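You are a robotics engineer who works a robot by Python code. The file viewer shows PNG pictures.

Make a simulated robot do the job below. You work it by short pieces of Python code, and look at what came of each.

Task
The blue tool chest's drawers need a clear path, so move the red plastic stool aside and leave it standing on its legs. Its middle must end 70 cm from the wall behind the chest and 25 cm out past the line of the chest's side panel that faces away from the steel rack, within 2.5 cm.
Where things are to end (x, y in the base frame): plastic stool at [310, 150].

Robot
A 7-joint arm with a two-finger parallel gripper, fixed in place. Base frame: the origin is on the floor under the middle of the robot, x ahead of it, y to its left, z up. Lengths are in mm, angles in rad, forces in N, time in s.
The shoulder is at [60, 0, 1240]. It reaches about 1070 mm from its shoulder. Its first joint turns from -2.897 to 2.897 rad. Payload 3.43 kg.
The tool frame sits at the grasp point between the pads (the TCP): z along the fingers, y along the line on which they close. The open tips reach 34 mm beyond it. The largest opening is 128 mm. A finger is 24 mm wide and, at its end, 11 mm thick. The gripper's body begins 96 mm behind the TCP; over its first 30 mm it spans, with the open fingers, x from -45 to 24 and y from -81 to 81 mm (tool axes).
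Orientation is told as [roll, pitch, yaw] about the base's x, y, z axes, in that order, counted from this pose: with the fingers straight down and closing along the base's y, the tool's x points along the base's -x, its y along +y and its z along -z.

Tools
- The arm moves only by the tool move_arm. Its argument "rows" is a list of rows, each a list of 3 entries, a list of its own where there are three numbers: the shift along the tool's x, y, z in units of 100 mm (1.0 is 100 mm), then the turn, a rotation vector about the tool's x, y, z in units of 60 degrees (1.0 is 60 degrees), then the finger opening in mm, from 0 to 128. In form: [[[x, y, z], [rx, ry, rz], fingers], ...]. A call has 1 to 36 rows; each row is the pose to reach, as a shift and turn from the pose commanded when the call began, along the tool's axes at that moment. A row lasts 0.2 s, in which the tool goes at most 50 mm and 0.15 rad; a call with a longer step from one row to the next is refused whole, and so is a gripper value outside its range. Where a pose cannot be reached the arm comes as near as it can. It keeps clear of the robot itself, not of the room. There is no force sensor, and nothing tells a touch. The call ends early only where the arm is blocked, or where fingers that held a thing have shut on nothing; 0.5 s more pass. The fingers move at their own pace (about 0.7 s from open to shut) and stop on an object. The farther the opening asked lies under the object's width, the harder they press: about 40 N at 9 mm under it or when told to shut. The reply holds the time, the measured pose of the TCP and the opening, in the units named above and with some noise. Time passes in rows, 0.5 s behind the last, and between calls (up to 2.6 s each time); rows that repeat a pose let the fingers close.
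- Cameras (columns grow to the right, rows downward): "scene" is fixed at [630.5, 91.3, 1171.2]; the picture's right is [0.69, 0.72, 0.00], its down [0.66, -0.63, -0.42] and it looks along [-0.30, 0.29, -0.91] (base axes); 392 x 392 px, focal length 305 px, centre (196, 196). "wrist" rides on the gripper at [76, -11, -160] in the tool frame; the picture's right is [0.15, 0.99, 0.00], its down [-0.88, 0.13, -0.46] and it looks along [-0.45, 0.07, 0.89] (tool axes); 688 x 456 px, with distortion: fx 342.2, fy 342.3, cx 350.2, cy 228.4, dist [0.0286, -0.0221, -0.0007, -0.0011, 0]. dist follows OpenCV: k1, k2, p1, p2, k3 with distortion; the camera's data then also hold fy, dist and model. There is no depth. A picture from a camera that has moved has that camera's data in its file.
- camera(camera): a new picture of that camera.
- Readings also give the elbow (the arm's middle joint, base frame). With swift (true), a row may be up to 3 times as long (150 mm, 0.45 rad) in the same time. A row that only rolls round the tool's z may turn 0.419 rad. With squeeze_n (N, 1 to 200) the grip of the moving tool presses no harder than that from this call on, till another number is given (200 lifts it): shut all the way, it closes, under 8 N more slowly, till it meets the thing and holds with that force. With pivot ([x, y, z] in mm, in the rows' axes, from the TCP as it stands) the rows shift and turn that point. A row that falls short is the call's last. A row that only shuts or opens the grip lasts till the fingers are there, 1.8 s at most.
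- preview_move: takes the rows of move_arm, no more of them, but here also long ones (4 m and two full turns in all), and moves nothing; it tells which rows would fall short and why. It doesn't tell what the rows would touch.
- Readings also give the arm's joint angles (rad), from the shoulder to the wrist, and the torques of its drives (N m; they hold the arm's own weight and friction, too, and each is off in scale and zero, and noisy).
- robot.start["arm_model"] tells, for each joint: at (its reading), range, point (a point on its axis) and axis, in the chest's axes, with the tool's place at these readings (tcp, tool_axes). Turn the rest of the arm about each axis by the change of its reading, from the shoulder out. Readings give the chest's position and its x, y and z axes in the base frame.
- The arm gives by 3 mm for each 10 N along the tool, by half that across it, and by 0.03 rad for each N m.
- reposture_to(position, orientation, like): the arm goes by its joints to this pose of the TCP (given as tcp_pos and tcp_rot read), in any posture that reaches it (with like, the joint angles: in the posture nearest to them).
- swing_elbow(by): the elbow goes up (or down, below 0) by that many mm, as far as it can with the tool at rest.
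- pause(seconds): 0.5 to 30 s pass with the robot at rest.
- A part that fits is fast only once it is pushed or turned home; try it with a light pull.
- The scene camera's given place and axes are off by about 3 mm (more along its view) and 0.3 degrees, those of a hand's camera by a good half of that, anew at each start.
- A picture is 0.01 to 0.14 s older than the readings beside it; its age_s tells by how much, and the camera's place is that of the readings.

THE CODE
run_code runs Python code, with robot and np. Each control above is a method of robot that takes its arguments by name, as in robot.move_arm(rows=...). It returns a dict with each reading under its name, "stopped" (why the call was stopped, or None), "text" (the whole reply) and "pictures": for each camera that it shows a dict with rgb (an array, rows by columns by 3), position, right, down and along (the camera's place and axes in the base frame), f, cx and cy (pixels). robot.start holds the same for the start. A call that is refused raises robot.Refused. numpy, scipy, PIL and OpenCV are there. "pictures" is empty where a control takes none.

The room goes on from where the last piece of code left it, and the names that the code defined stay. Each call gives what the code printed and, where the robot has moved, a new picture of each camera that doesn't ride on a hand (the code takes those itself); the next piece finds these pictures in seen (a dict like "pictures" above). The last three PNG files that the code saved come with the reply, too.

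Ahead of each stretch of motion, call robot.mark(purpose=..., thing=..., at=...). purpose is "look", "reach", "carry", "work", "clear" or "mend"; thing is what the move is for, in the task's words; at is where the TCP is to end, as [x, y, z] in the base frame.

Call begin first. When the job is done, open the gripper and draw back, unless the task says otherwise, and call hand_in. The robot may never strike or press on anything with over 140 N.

Request:
begin()

```text
The code runs in /workdir/runs/start0.
t: 0.0
tcp_pos: [262.7, 392.2, 446.3]
tcp_rot: [-0.001, 0.0, -0.001]
opening: 127.9
joint angles: [-1.084, 0.068, -0.012, 1.316, 0.0, -1.384, 1.096]
joint torques: [1.25, 21.36, -0.27, 10.51, -0.11, -0.17, 0.01]
elbow: [90.1, 60.2, 806.5]
chest position: [60.1, -0.6, 1239.9]
chest axes: [[1.0, 0.0, 0.0001], [0.0, 1.0, 0.0], [-0.0001, 0.0, 1.0]]
at 0 s; pictures: scene
```

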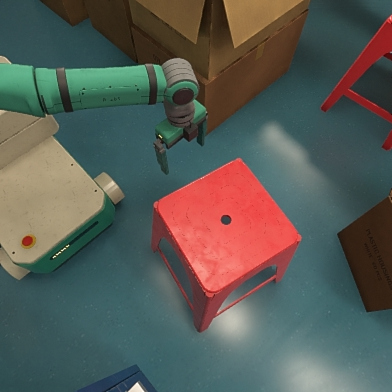

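```python
from PIL import Image
s=robot.start
for k,v in s.items():
    if k!='pictures': print(k,v)
for k,p in s['pictures'].items():
    print(k,{a:b for a,b in p.items() if a!='rgb'})
P0=s['pictures']['scene']
Image.fromarray(P0['rgb']).resize((1176,1176),Image.BICUBIC).save('scene0.png')
r=robot.camera(camera='wrist')
W0=r['pictures']['wrist']
print({a:b for a,b in W0.items() if a!='rgb'})
Image.fromarray(W0['rgb']).resize((1376,912),Image.BICUBIC).save('wrist0.png')
```

```text
stopped None
text t: 0.0
tcp_pos: [262.7, 392.2, 446.3]
tcp_rot: [-0.001, 0.0, -0.001]
opening: 127.9
joint angles: [-1.084, 0.068, -0.012, 1.316, 0.0, -1.384, 1.096]
joint torques: [1.25, 21.36, -0.27, 10.51, -0.11, -0.17, 0.01]
elbow: [90.1, 60.2, 806.5]
chest position: [60.1, -0.6, 1239.9]
chest axes: [[1.0, 0.0, 0.0001], [0.0, 1.0, 0.0], [-0.0001, 0.0, 1.0]]
t 0.0
tcp_pos [262.7, 392.2, 446.3]
tcp_rot [-0.001, 0.0, -0.001]
opening 127.9
joint angles [-1.084, 0.068, -0.012, 1.316, 0.0, -1.384, 1.096]
joint torques [1.25, 21.36, -0.27, 10.51, -0.11, -0.17, 0.01]
elbow [90.1, 60.2, 806.5]
chest position [60.1, -0.6, 1239.9]
chest axes [[1.0, 0.0, 0.0001], [0.0, 1.0, 0.0], [-0.0001, 0.0, 1.0]]
arm_model {'at': [-1.08367, 0.06824, -0.01257, 1.31511, 0.00087, -1.38335, 1.09607], 'range': [[-2.86234, 2.86234], [-1.46608, 2.16421], [-2.56563, 2.56563], [0.03491, 2.56563], [-2.86234, 2.86234], [-2.00713, 2.00713], [-3.00197, 3.00197]], 'point': [[0.2, -0.1, 100.1], [0.1, -0.1, 0.1], [4.3, 7.8, -129.9], [32.4, 62.1, -430.7], [84.4, 163.2, -493.5], [202.1, 392.2, -542.3], [202.1, 392.2, -612.3]], 'axis': [[-0.0001, 0.0, -1.0], [0.8837, -0.468, -0.0001], [0.0318, 0.0603, -0.9977], [0.8895, -0.4569, 0.0007], [0.449, 0.8739, -0.1863], [0.8895, -0.457, -0.0001], [-0.0001, 0.0, -1.0]], 'slides': [False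, False, False, False, False, False, False], 'tcp': [202.1, 392.2, -793.3], 'tool_axes': [[-1.0, 0.0, 0.0001], [0.0, 1.0, 0.0], [-0.0001, 0.0, -1.0]]}
scene {'position': array([ 630.5,   91.3, 1171.2]), 'right': array([0.6901, 0.7237, 0.    ]), 'down': array([ 0.6572, -0.6267, -0.4188]), 'along': array([-0.3031,  0.289 , -0.9081]), 'f': 304.8, 'cx': 196.0, 'cy': 196.0, 'age_s': 0.063}
wrist {'position': array([187.3, 381.1, 606.5]), 'right': array([-1.445e-01,  9.895e-01, -8.000e-04]), 'down': array([0.8806, 0.1291, 0.4561]), 'along': array([ 0.4514,  0.0652, -0.89  ]), 'f': 342.2, 'cx': 350.2, 'cy': 228.4, 'fy': 342.3, 'dist': array([ 0.0286, -0.0221, -0.0007, -0.0011,  0.    ]), 'model': 'radial', 'age_s': 0.044}
{'position': array([187.3, 381.1, 606.5]), 'right': array([-1.445e-01,  9.895e-01, -8.000e-04]), 'down': array([0.8806, 0.1291, 0.4561]), 'along': array([ 0.4514,  0.0652, -0.89  ]), 'f': 342.2, 'cx': 350.2, 'cy': 228.4, 'fy': 342.3, 'dist': array([ 0.0286, -0.0221, -0.0007, -0.0011,  0.    ]), 'model': 'radial', 'age_s': 0.044}
at 0 s; pictures: scene0.png, wrist0.png
```

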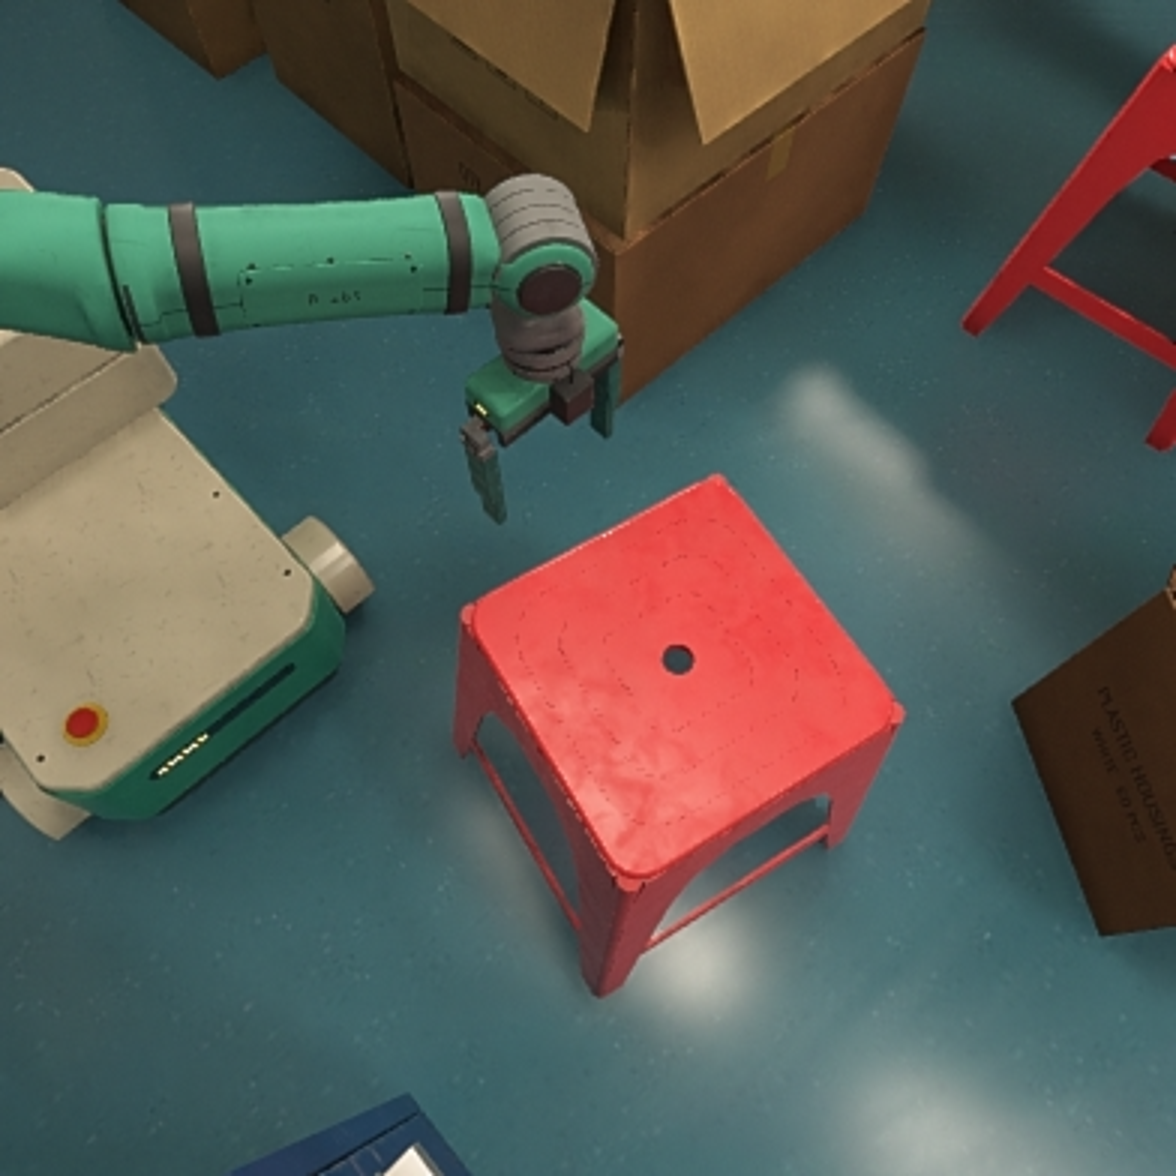

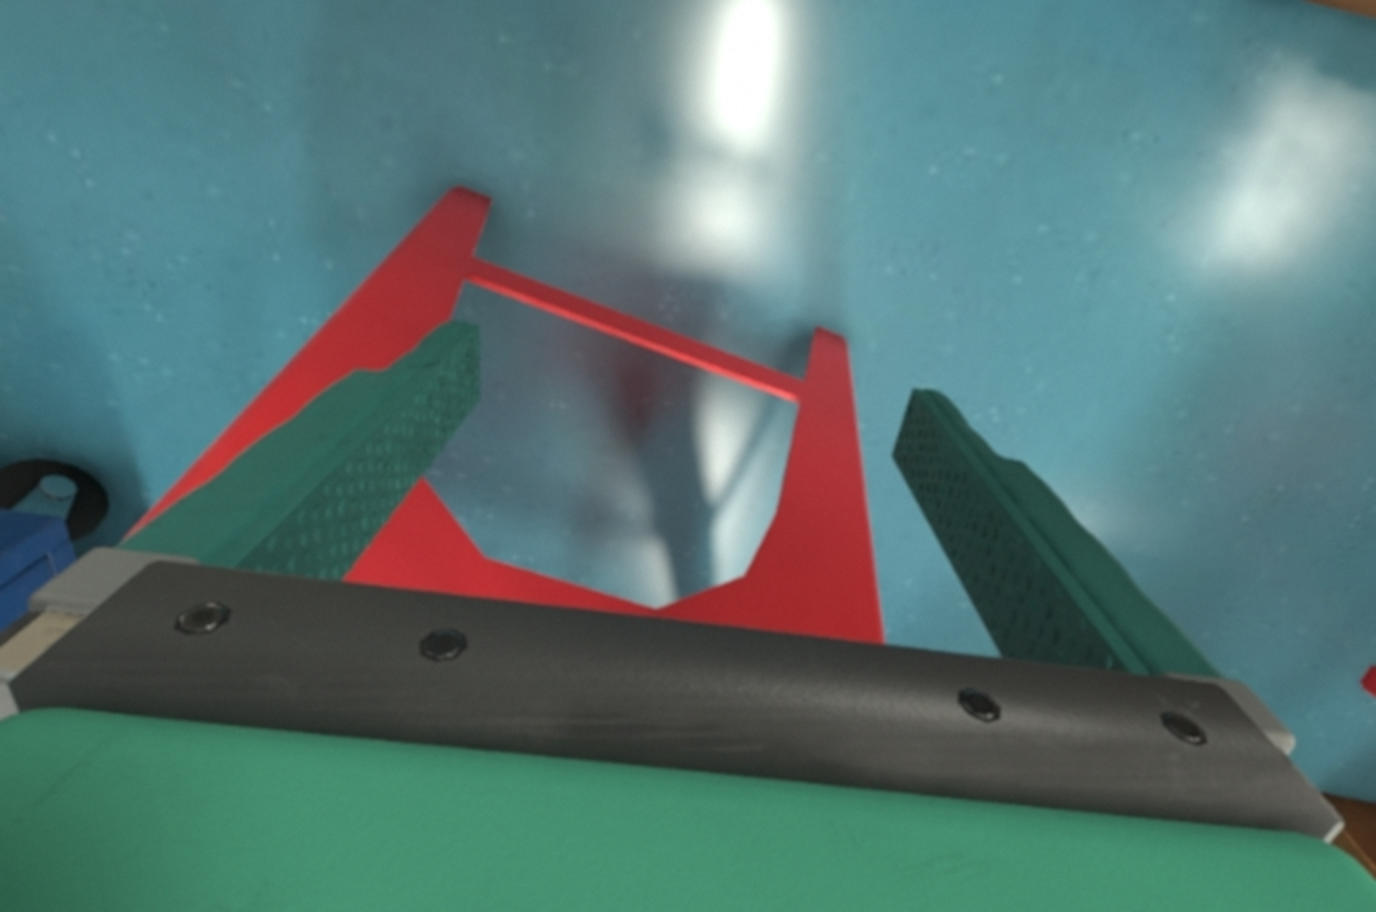

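```python
import cv2
def ray(P,u,v):
    if 'dist' in P:
        K=np.array([[P['f'],0,P['cx']],[0,P['fy'],P['cy']],[0,0,1]])
        x,y=cv2.undistortPoints(np.array([[[u,v]]],float),K,np.array(P['dist']))[0,0]
    else:
        x,y=(u-P['cx'])/P['f'],(v-P['cy'])/P['f']
    d=P['along']+x*P['right']+y*P['down']
    return np.array(P['position']),d/np.linalg.norm(d)
def onz(P,u,v,z):
    o,d=ray(P,u,v); return o+d*(z-o[2])/d[2]
def proj(P,X):
    X=np.atleast_2d(np.array(X,float))-P['position']
    c=np.stack([X@P['right'],X@P['down'],X@P['along']],1)
    if 'dist' in P:
        K=np.array([[P['f'],0,P['cx']],[0,P['fy'],P['cy']],[0,0,1]])
        return cv2.projectPoints(c,np.zeros(3),np.zeros(3),K,np.array(P['dist']))[0][:,0]
    return c[:,:2]/c[:,2:]*P['f']+[P['cx'],P['cy']]
np.set_printoptions(precision=1,suppress=True)
for n,(u,v) in dict(f1=(600,995),f2=(835,848),f3=(462,755),box=(620,405),box2=(862,215),wheel=(360,600),wheel2=(58,838),st2=(970,333),st2b=(1158,449)).items():
    print(n,onz(P0,u/3,v/3,0))
for u,v in [(455,187),(490,198),(818,328),(846,338)]:
    print('w',onz(W0,u/2,v/2,0))
for z in (400,430,460):
    print(z,[onz(P0,u/3,v/3,z) for u,v in [(716,476),(903,712),(628,888),(464,612),(678,659)]])
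def crop(P,box,sc,name):
    im=Image.fromarray(P['rgb']).crop(box); im=im.resize((im.width*sc,im.height*sc),Image.BICUBIC); im.save(name)
crop(P0,(140,145,320,345),6,'c1.png')
crop(P0,(0,100,180,392),4,'c2.png')
```

```text
f1 [628.9 112.2   0. ]
f2 [710.5 440.5   0. ]
f3 [299.6 180.3   0. ]
box [ 47.3 716.1   0. ]
box2 [  51.6 1301.     0. ]
wheel [ 32.4 219.9   0. ]
wheel2 [  31.  -254.4    0. ]
st2 [ 337.3 1225.2    0. ]
st2b [ 668.2 1250.     0. ]
w [277.3 189.7   0. ]
w [281.6 218.1   0. ]
w [349.7 512.1   0. ]
w [355.1 539.5  -0. ]
400 [array([372.2, 511.7, 400. ]), array([649.5, 453.6, 400. ]), array([588.2, 176.2, 400. ]), array([312.1, 237.6, 400. ]), array([479.5, 346.8, 400. ])]
430 [array([382.2, 495.3, 430. ]), array([648.7, 439.5, 430. ]), array([589.9, 172.9, 430. ]), array([324.5, 232. , 430. ]), array([485.4, 336.8, 430. ])]
460 [array([392.3, 479. , 460. ]), array([648. , 425.4, 460. ]), array([591.5, 169.6, 460. ]), array([336.9, 226.3, 460. ]), array([491.3, 326.9, 460. ])]
at 0 s; pictures: c1.png, c2.png
```

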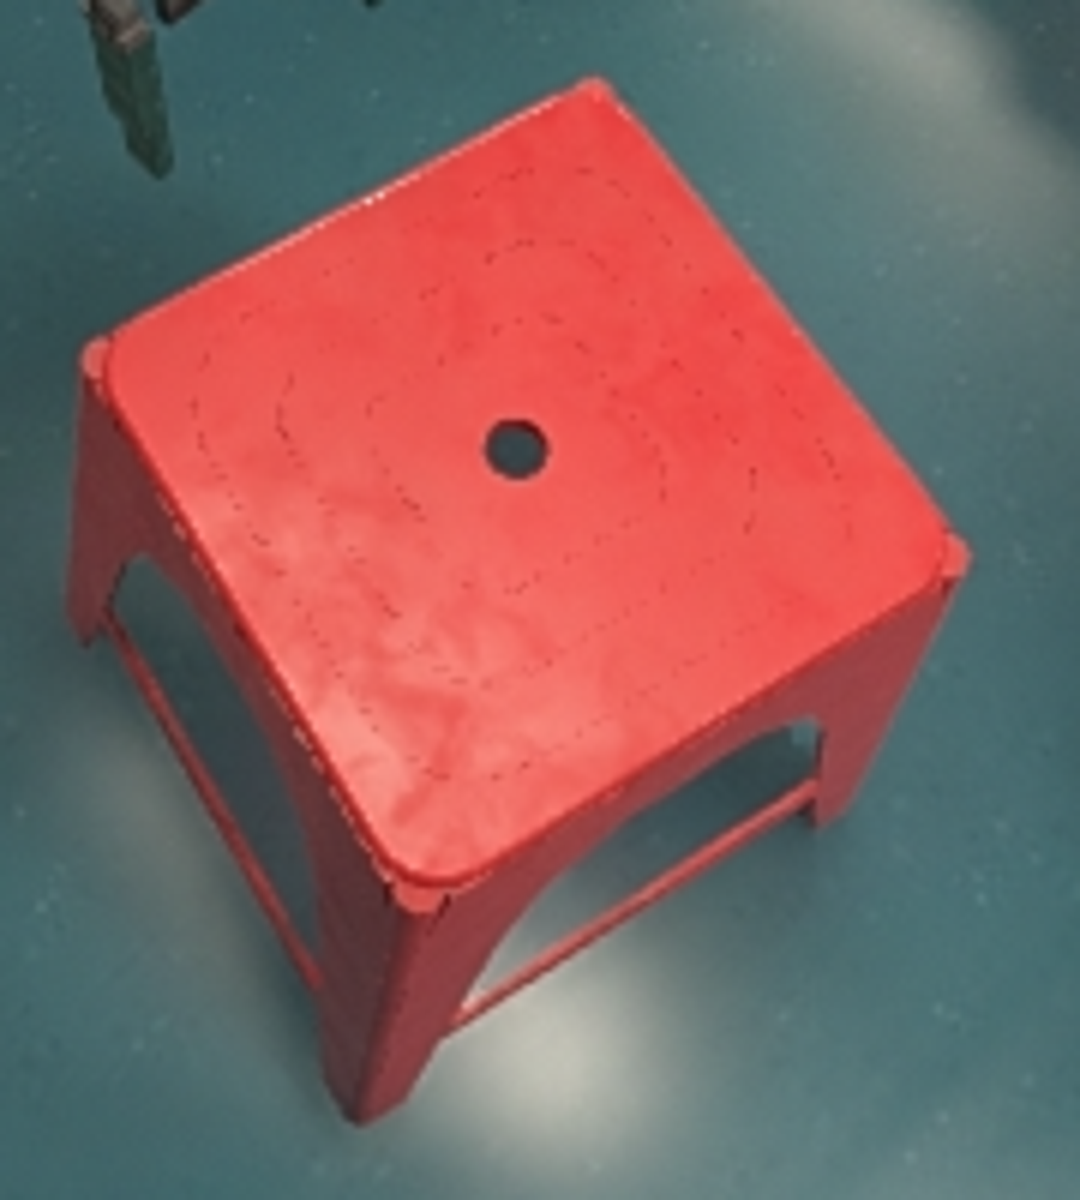

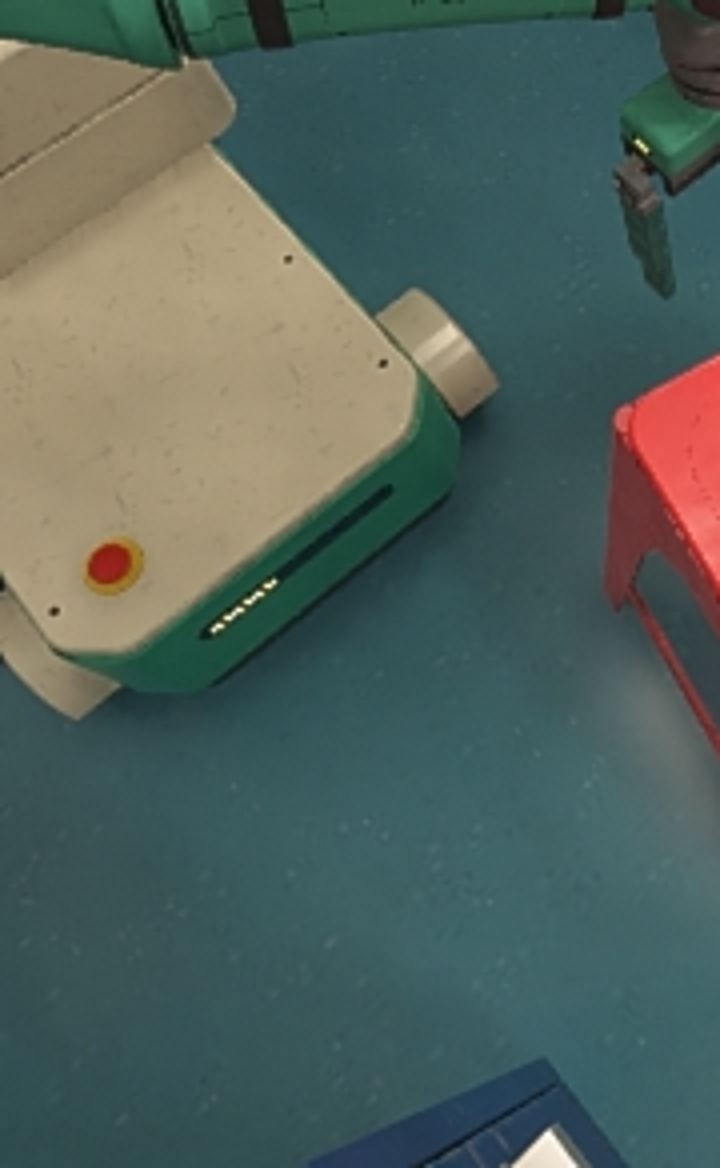

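```python
C=np.array([492,326,0.]); yaw=np.radians(-12.4)
ex=np.array([np.cos(yaw),np.sin(yaw),0]); ey=np.array([-np.sin(yaw),np.cos(yaw),0]); ez=np.array([0,0,1.])
def onface(P,u,v,n,t,hb=180,ht=136,H=450):
    # face: n.(X-C) = hb-(hb-ht)*z/H
    N=n+ez*(hb-ht)/H
    o,d=ray(P,u,v); k=(hb-N@(o-C))/(N@d); X=o+k*d
    return np.array([t@(X-C),X[2]])
for nm,(u,v) in dict(apex=(657,608),r1=(745,576),r2=(776,515),r3=(798,403),r4=(803,380),r5=(817,329),ro=(884,640),ro2=(847,342),l1=(486,556),l2=(425,480),l3=(465,279),l4=(473,256),lo=(130,535)).items():
    print(nm,onface(W0,u/2,v/2,-ex,ey))
print('scene +x face')
for (u,v) in [(462,1005),(490,945),(530,893),(620,820),(740,738),(805,717),(820,735),(817,778)]:
    print(onface(P0,140+u/6,145+v/6,ex,ey))
print('scene -y face')
for (u,v) in [(110,600),(130,553),(150,555),(210,635),(285,790),(310,860),(320,970)]:
    print(onface(P0,140+u/6,145+v/6,-ey,ex))
for z in (150,200,250,280,300,330):
    print(z,'screws',onz(P0,383/4,100+363/4,z),onz(P0,54/4,100+611/4,z),'estop',onz(P0,112/4,100+563/4,z),'front',onz(P0,400/4,100+443/4,z),onz(P0,135/4,100+652/4,z))
for z in (0,30,60):
    print(z,'bottom',onz(P0,450/4,100+495/4,z),onz(P0,210/4,100+687/4,z))
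for z in (50,100,150):
    print(z,'fender',onz(P0,499/4,100+385/4,z),onz(P0,78/4,100+718/4,z))
print('chest wheel',onz(W0,55/2,485/2,50))
for z in (100,400,600,700,800): print(z,'chest corner',onz(P0,408/3,1095/3,z),onz(P0,232/3,1172/3,z),onz(P0,472/3,1172/3,z))
for z in (100,150):print(onz(W0,65/2,518/2,z))
crop(W0,(0,180,120,340),8,'c1.png')
crop(P0,(60,340,180,392),8,'c2.png')
```

```text
apex [ 33.8 396.7]
r1 [ 71.5 362.9]
r2 [ 89.7 310. ]
r3 [114.9 171.4]
r4 [122.8 129.8]
r5 [148.9   7. ]
ro [136.8 376.1]
ro2 [178.   11.3]
l1 [-33.5 395.8]
l2 [-67.8 364.6]
l3 [-116.8  165.8]
l4 [-124.6  125.2]
lo [-132.7  429.8]
scene +x face
[-110.7  183.9]
[-97.1 304.5]
[-78.6 366.9]
[-35.7 398.9]
[ 23.9 408. ]
[ 67.9 360.6]
[ 92.4 289. ]
[119.8 159. ]
scene -y face
[-118.1  174.8]
[-89.8 318.4]
[-69.1 365.2]
[-15.  394.6]
[ 52.7 360. ]
[ 78.9 323.2]
[109.7 173.3]
150 screws [ 16.8 161.3 150. ] [  15.4 -179.   150. ] estop [  12.3 -121.3  150. ] front [ 93.  125.1 150. ] [  93.4 -147.6  150. ]
200 screws [ 46.8 157.9 200. ] [  45.5 -165.8  200. ] estop [  42.5 -110.9  200. ] front [119.3 123.5 200. ] [ 119.7 -135.9  200. ]
250 screws [ 76.9 154.5 250. ] [  75.6 -152.5  250. ] estop [  72.8 -100.5  250. ] front [145.6 121.8 250. ] [ 146.  -124.2  250. ]
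280 screws [ 94.9 152.4 280. ] [  93.7 -144.6  280. ] estop [ 91.  -94.3 280. ] front [161.4 120.8 280. ] [ 161.8 -117.2  280. ]
300 screws [106.9 151.  300. ] [ 105.8 -139.3  300. ] estop [103.1 -90.1 300. ] front [171.9 120.1 300. ] [ 172.3 -112.5  300. ]
330 screws [125. 149. 330.] [ 123.8 -131.4  330. ] estop [121.2 -83.9 330. ] front [187.7 119.1 330. ] [ 188.1 -105.5  330. ]
0 bottom [ 95.4 133.    0. ] [  92.8 -148.8    0. ]
30 bottom [109.1 131.9  30. ] [ 106.6 -142.6   30. ]
60 bottom [122.8 130.9  60. ] [ 120.4 -136.5   60. ]
50 fender [ 58.  238.6  50. ] [  57.6 -239.5   50. ]
100 fender [ 83.5 232.  100. ] [  83.1 -224.7  100. ]
150 fender [109.  225.4 150. ] [ 108.7 -210.   150. ]
chest wheel [ 585.4 -163.8   50. ]
100 chest corner [560.5 -97.5 100. ] [ 492.  -266.8  100. ] [657.  -93.7 100. ]
400 chest corner [580.1 -44.6 400. ] [ 530.8 -166.5  400. ] [649.6 -41.9 400. ]
600 chest corner [593.2  -9.4 600. ] [556.6 -99.7 600. ] [644.6  -7.4 600. ]
700 chest corner [599.7   8.3 700. ] [569.6 -66.2 700. ] [642.2   9.9 700. ]
800 chest corner [606.2  25.9 800. ] [582.5 -32.8 800. ] [639.7  27.2 800. ]
[ 582.7 -115.3  100. ]
[543.7 -66.3 150. ]
at 0 s; pictures: c1.png, c2.png
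```

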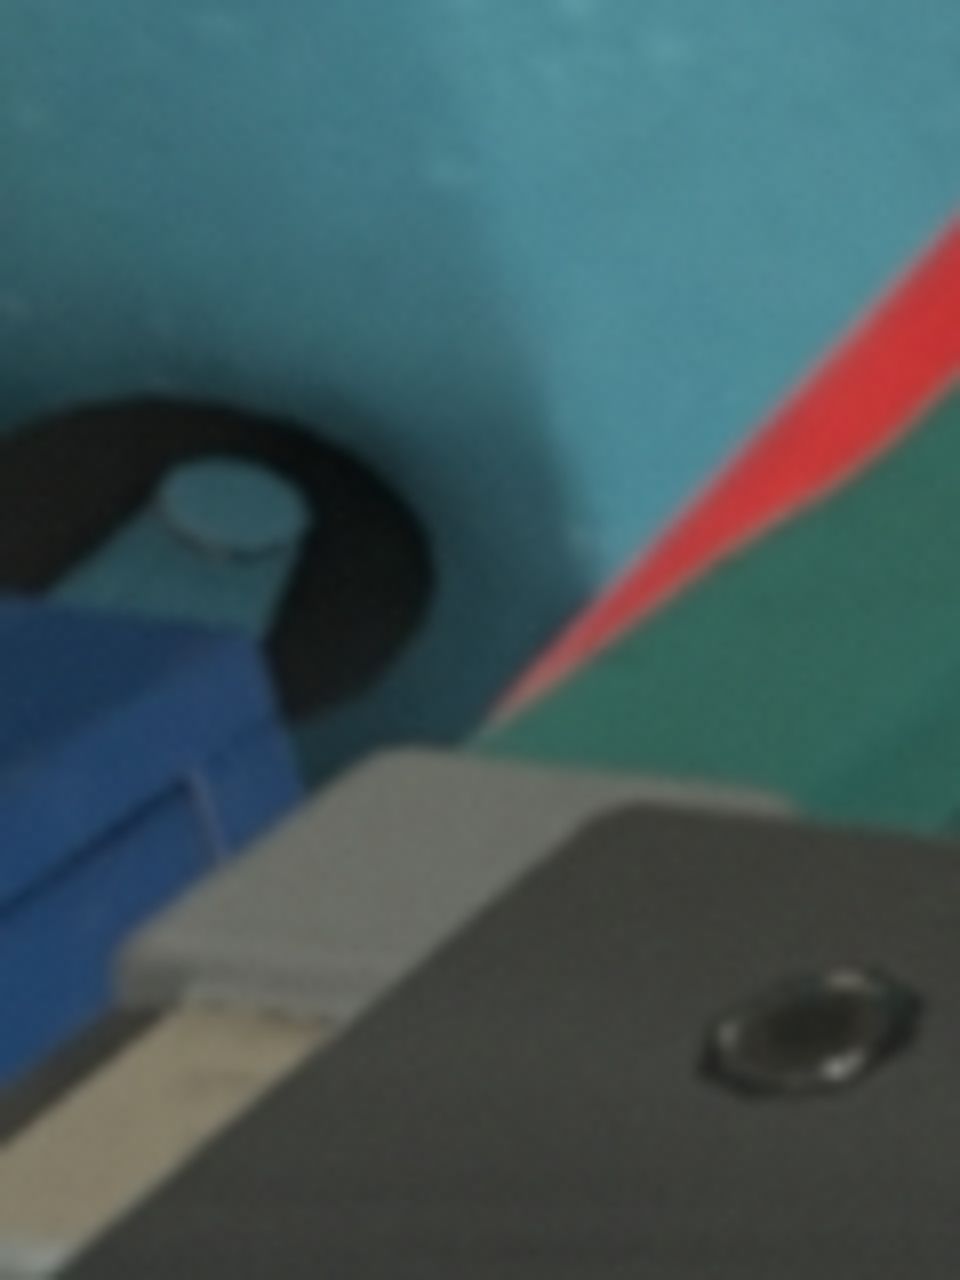

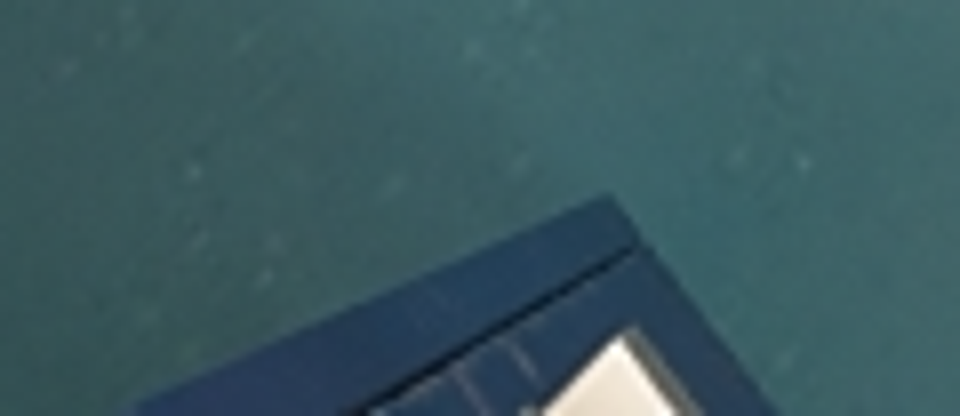

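```python
def avg(cam,n):
    ps=[robot.camera(camera=cam)['pictures'][cam] for _ in range(n)]
    P=dict(ps[-1]); P['rgbf']=np.mean([p['rgb'].astype(float) for p in ps],0); P['rgb']=P['rgbf'].round().astype(np.uint8)
    for k in ('position','right','down','along'): P[k]=np.mean([p[k] for p in ps],0)
    return P
PA=avg('scene',8); WA=avg('wrist',4)
def cropg(P,box,sc,name,g=1.0,pts=None,lines=None):
    a=P.get('rgbf',P['rgb'].astype(float))[box[1]:box[3],box[0]:box[2]]
    a=cv2.resize(a,None,fx=sc,fy=sc,interpolation=cv2.INTER_CUBIC)
    a=np.ascontiguousarray((255*np.clip(a/255,0,1)**g).astype(np.uint8))
    f=lambda X:[(int(round((u+PO-box[0])*sc)),int(round((v+PO-box[1])*sc))) for u,v in proj(P,X)]
    if pts is not None:
        for q in f(pts): cv2.circle(a,q,3,(255,255,0),-1)
    if lines is not None:
        for L in lines:
            q=f(L)
            for i in range(len(q)-1): cv2.line(a,q[i],q[i+1],(255,255,0),1,cv2.LINE_AA)
    Image.fromarray(a).save(name)
PO=0.0
cropg(PA,(60,155,140,250),12,'c1.png',0.6)
cropg(PA,(0,210,100,290),12,'c2.png',0.6)
cropg(PA,(0,100,130,290),6,'c3.png',0.7)
print(robot.camera(camera='scene')['text'])
```

```text
taken
at 0 s; pictures: c1.png, c2.png, c3.png
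```

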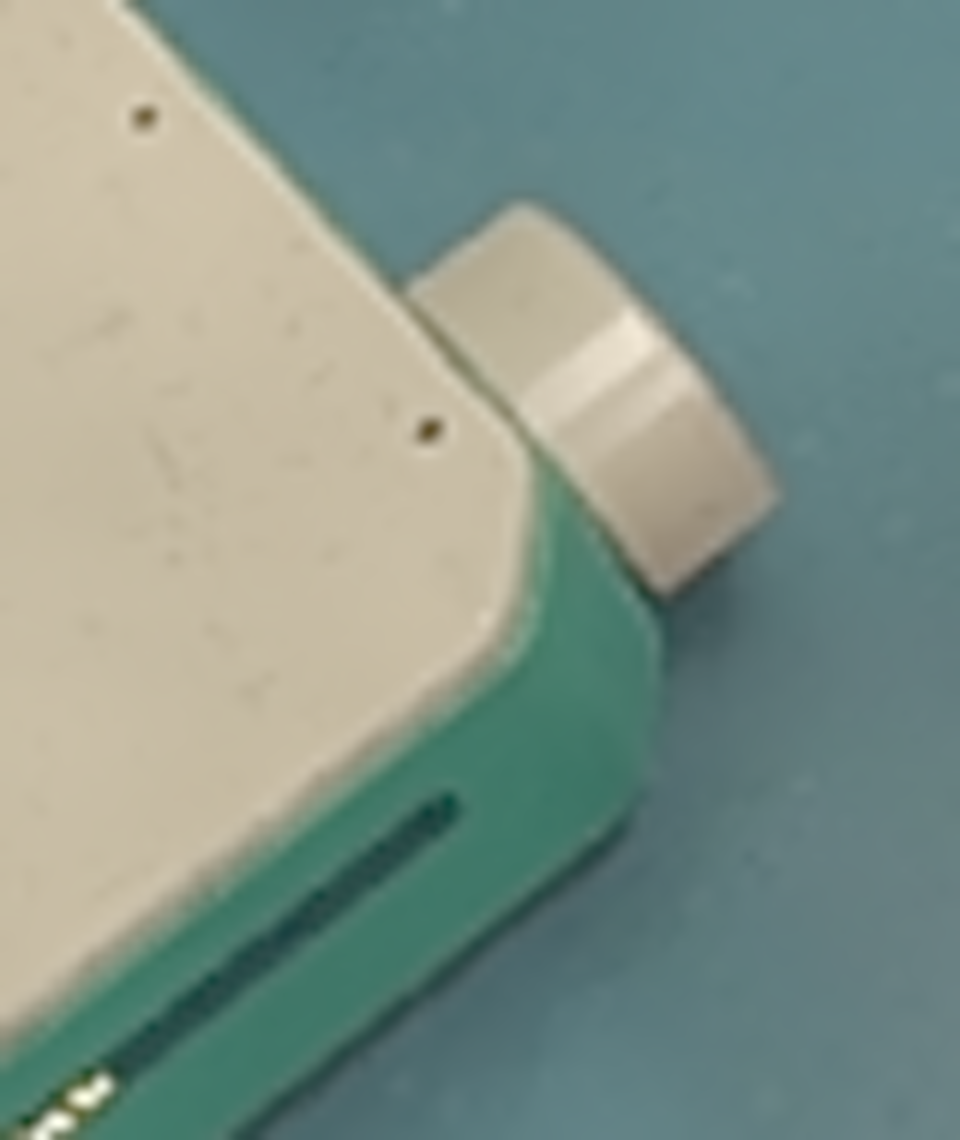

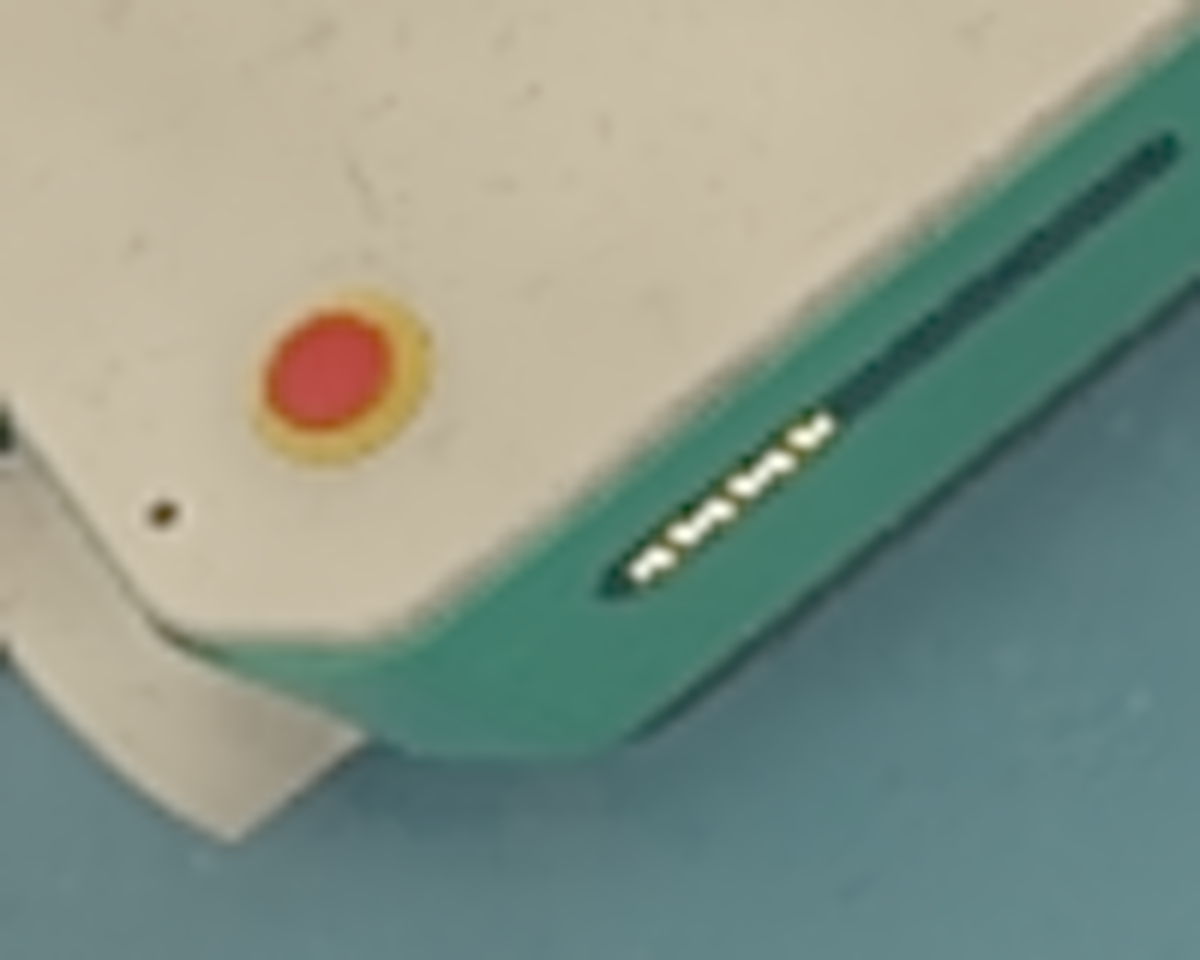

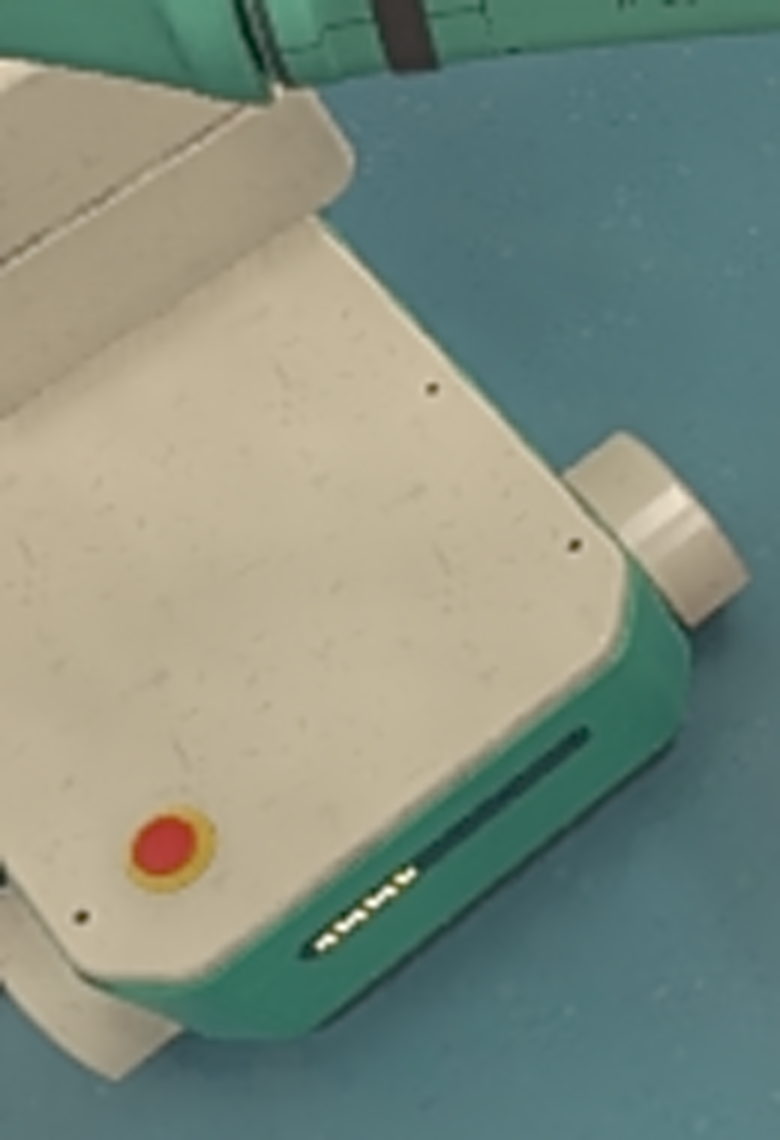

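```python
from scipy.spatial.transform import Rotation as Ro, Slerp
from scipy.interpolate import CubicSpline
R0=np.diag([-1.,1,-1])
Rz=lambda a:Ro.from_euler('z',a,degrees=True).as_matrix()
Ry=lambda a:Ro.from_euler('y',a,degrees=True).as_matrix()
Rx=lambda a:Ro.from_euler('x',a,degrees=True).as_matrix()
def Rtool(syaw,tilt,lean=5.6):  # hand on the stool's -y side, closing along the stool's x
    return Rz(syaw)@Ry(lean)@Rx(tilt)@Rz(90)@R0
cmd=[np.array([262.4,391.9,446.5]),R0.copy()]
def rows_of(poses,base=None):
    p0,Rb=base or cmd
    return [[(Rb.T@(p-p0)/100).tolist(),(Ro.from_matrix(Rb.T@R).as_rotvec()/np.radians(60)).tolist(),float(g)] for p,R,g in poses]
def steps(poses):
    pr=cmd; m=[0,0]
    for p,R,g in poses:
        m=[max(m[0],np.linalg.norm(p-pr[0])),max(m[1],Ro.from_matrix(pr[1].T@R).magnitude())]; pr=(p,R)
    return m
def go(poses,**k):
    r=robot.move_arm(rows=rows_of(poses),**k)
    cmd[0],cmd[1]=poses[-1][0].copy(),poses[-1][1].copy()
    print(r['text']); print('cmd',cmd[0],Ro.from_matrix(cmd[1]@R0.T).as_euler('xyz').round(3).tolist())
    return r
def grip_pts(g):
    P=[]
    for sgn in (-1,1):
        for z in np.linspace(-96,34,14):
            th=11+(34-z)/130*16
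            for x in (-12,12):
                for y in (g/2,g/2+th): P.append([x,sgn*y,z])
    for z in (-96,-126,-160):
        for x in (-50,-10,30):
            for y in np.linspace(-90,90,9): P.append([x,y,z])
    for x in (50,100):
        for y in (-35,15):
            for z in (-150,-190): P.append([x,y,z])
    for z in (-150,-190): P.append([-75,0,z])
    return np.array(P,float)
def clear_frustum(p,R,g,C=C,yw=-12.4):
    X=(grip_pts(g)@R.T+p-C)@Rz(yw)
    h=180-44*np.clip(X[:,2],0,460)/450
    d=np.stack([abs(X[:,0])-h,abs(X[:,1])-h,X[:,2]-462],1)
    return (np.linalg.norm(np.maximum(d,0),axis=1)+np.minimum(d.max(1),0)).min()
S=lambda x,y,z,C=C,yw=-12.4:C+Rz(yw)@np.array([x,y,z],float)
pA=S(-110,-235,400); RA=Rtool(-12.4,10)
def bez(Ps,t):
    Ps=[np.array(p,float) for p in Ps]
    while len(Ps)>1: Ps=[a*(1-t)+b*t for a,b in zip(Ps[:-1],Ps[1:])]
    return Ps[0]
ease=lambda t:0.35*t+0.65*(3*t*t-2*t**3)
N=15; sl=Slerp([0,1],Ro.from_matrix([R0,RA]))
path1=[]
for i in range(1,N+1):
    t=ease(i/N)
    path1.append((bez([cmd[0],[215,290,450],[190,130,440],pA],t),sl(t).as_matrix(),128-23*t))
print(pA,steps(path1)); print([round(clear_frustum(*q)) for q in path1])
pG=S(-121,-143,295); RG=Rtool(-12.4,42)
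CE=np.array([320,152,0.]); pE=S(-121,-143,295,CE,10); RE=Rtool(10,42)
full=path1+[(pG,RG,105),(pG+[0,0,12],RG,40),((pG+pE)/2+[0,0,12],Rtool(0,42),40),(pE+[0,0,12],RE,40),(pE,RE,40),(S(-110,-260,420,CE,10),Rtool(10,30),105)]
print(robot.preview_move(rows=rows_of(full))['text'])
```

```text
[334.1 120.1 400. ] [np.float64(29.997495962753327), 0.11985058493555643]
[70, 69, 67, 63, 58, 54, 57, 64, 71, 78, 83, 84, 81, 77, 73]
every row is in reach
at 0 s; pictures: scene
```

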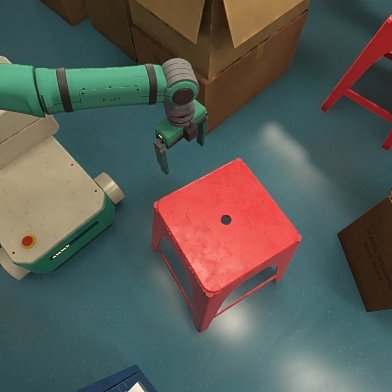

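```python
N=14; path1=[]
for i in range(1,N+1):
    t=ease(i/N)
    path1.append((bez([cmd[0],[228,295,446],[205,140,430],pA],t),sl(t).as_matrix(),128-23*t))
cl=min(clear_frustum(*q) for q in path1); print(steps(path1),cl)
assert cl>35
robot.mark(purpose='reach',thing='red plastic stool',at=pG.round().tolist())
r=go(path1)
WB=avg('wrist',4); PB=avg('scene',4)
print({a:b for a,b in WB.items() if a[:3]!='rgb'})
cropg(WB,(0,0,688,456),2,'w1.png',0.85)
```

```text
[np.float64(31.343643783704945), 0.1279079810768512] 43.10428181690616
t: 3.4
tcp_pos: [333.3, 123.4, 400.6]
tcp_rot: [0.1, -0.175, 1.338]
opening: 106.1
joint angles: [-1.267, -0.319, 0.646, 1.468, 0.414, -1.166, -0.853]
joint torques: [1.68, 1.96, 2.29, 9.75, 0.11, 0.04, -0.04]
elbow: [51.3, -106.9, 817.0]
joints allow a turn about the tool's z of: [4.189, -3.84]
chest position: [60.0, -0.6, 1239.9]
chest axes: [[1.0, 0.0, 0.0001], [0.0, 1.0, 0.0], [-0.0001, 0.0, 1.0]]
cmd [334.1 120.1 400. ] [0.099, -0.174, 1.337]
{'position': array([338.2,  15.1, 541.1]), 'right': array([-1. ,  0.1,  0.1]), 'down': array([0.1, 0.8, 0.6]), 'along': array([-0. ,  0.6, -0.8]), 'f': 342.2, 'cx': 350.2, 'cy': 228.4, 'fy': 342.3, 'dist': array([ 0., -0., -0., -0.,  0.]), 'model': 'radial', 'age_s': 0.042}
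at 3 s; pictures: scene, w1.png
```

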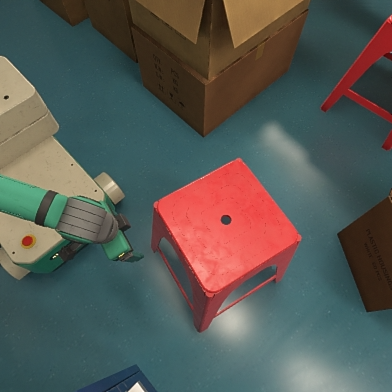

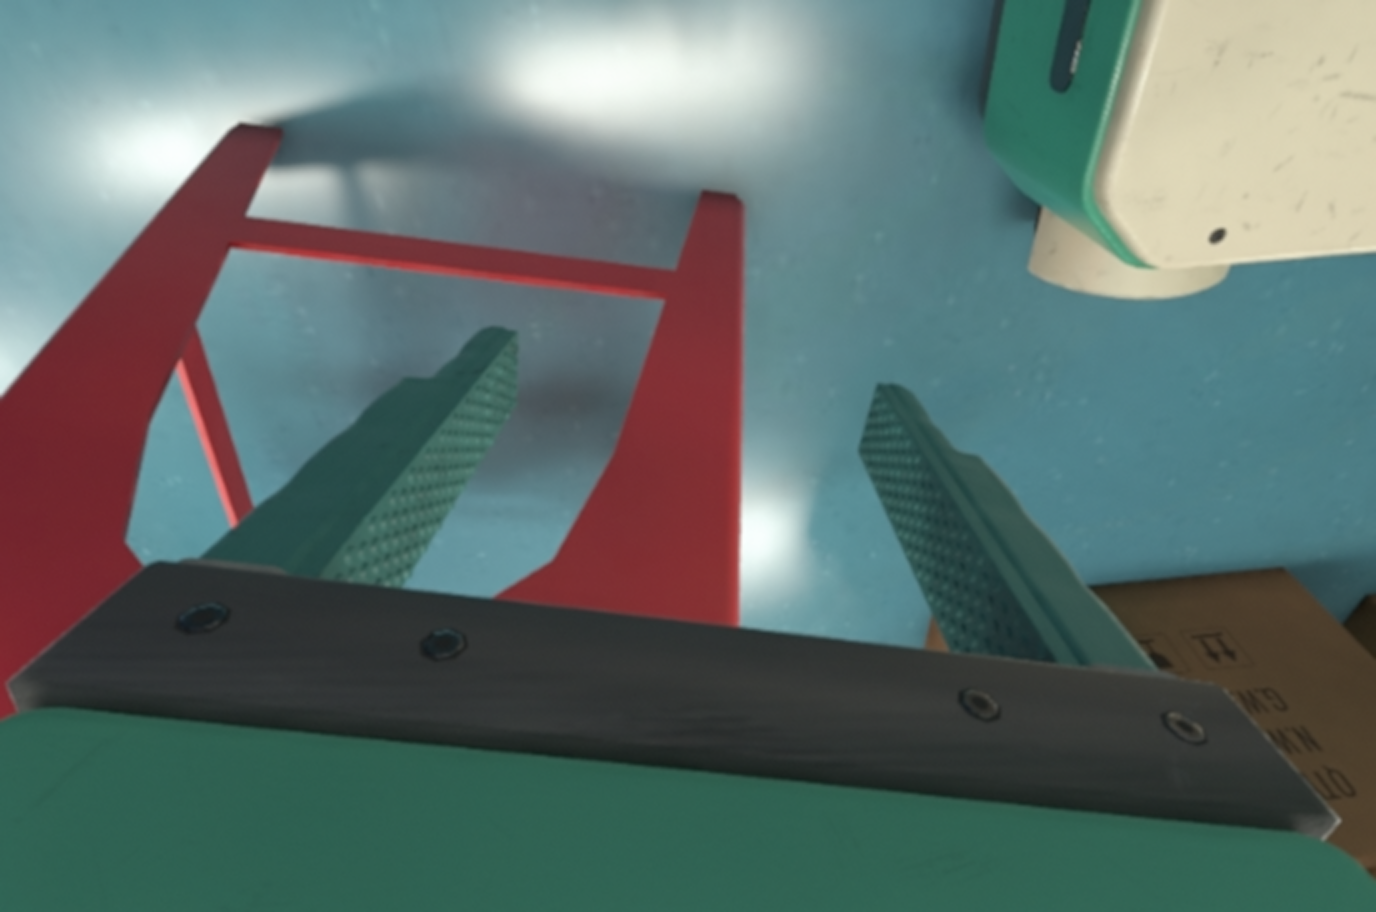

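```python
def tri(obs):
    A=np.zeros((3,3));b=np.zeros(3);rs=[ray(*o) for o in obs]
    for o,d in rs: M=np.eye(3)-np.outer(d,d);A+=M;b+=M@o
    X=np.linalg.solve(A,b); return X,[round(float(np.linalg.norm(np.cross(X-o,d))),1) for o,d in rs]
print('screw',tri([(WB,1217/2,235/2),(PA,60+429/12,155+430/12)]))
print('slot',tri([(WB,1060/2,92/2),(PA,60+458/12,155+797/12)]))
for nm,(u,v) in dict(fi=(702,191),fo=(736,194),sb=(677,272),st=(664,298),k1=(612,458),k2=(553,562),o1=(743,300),o2=(741,460),o3=(739,620),fi2=(283,128),fo2=(241,124),sb2=(245,217),st2=(230,246),k12=(148,428),k22=(125,542),o4=(0,398)).items():
    print(nm,onface(WB,u/2,v/2,-ey,ex))
cropg(WB,(470,0,688,170),6,'c1.png',0.85)
cropg(WB,(230,80,400,320),5,'c2.png',0.7)
cropg(WA,(180,80,460,330),4,'c3.png',0.8)
```

```text
screw (array([ 62.4, 157.6, 220.6]), [2.8, 2.8])
slot (array([136.4,  96.4, 174.9]), [2.1, 2.1])
fi [-147.3   -0.6]
fo [-174.3   -3.6]
sb [-123.6  130.3]
st [-114.8  163.3]
k1 [-89.3 302.7]
k2 [-69.7 360.7]
o1 [-163.4  155.5]
o2 [-147.7  297.7]
o3 [-138.3  382.6]
fi2 [154.  -10.1]
fo2 [180.3  -7.1]
sb2 [126. 126.]
st2 [120.2 160. ]
k12 [ 91.4 305.1]
k22 [ 71.8 361.1]
o4 [149.6 294.4]
at 3 s; pictures: c1.png, c2.png, c3.png
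```

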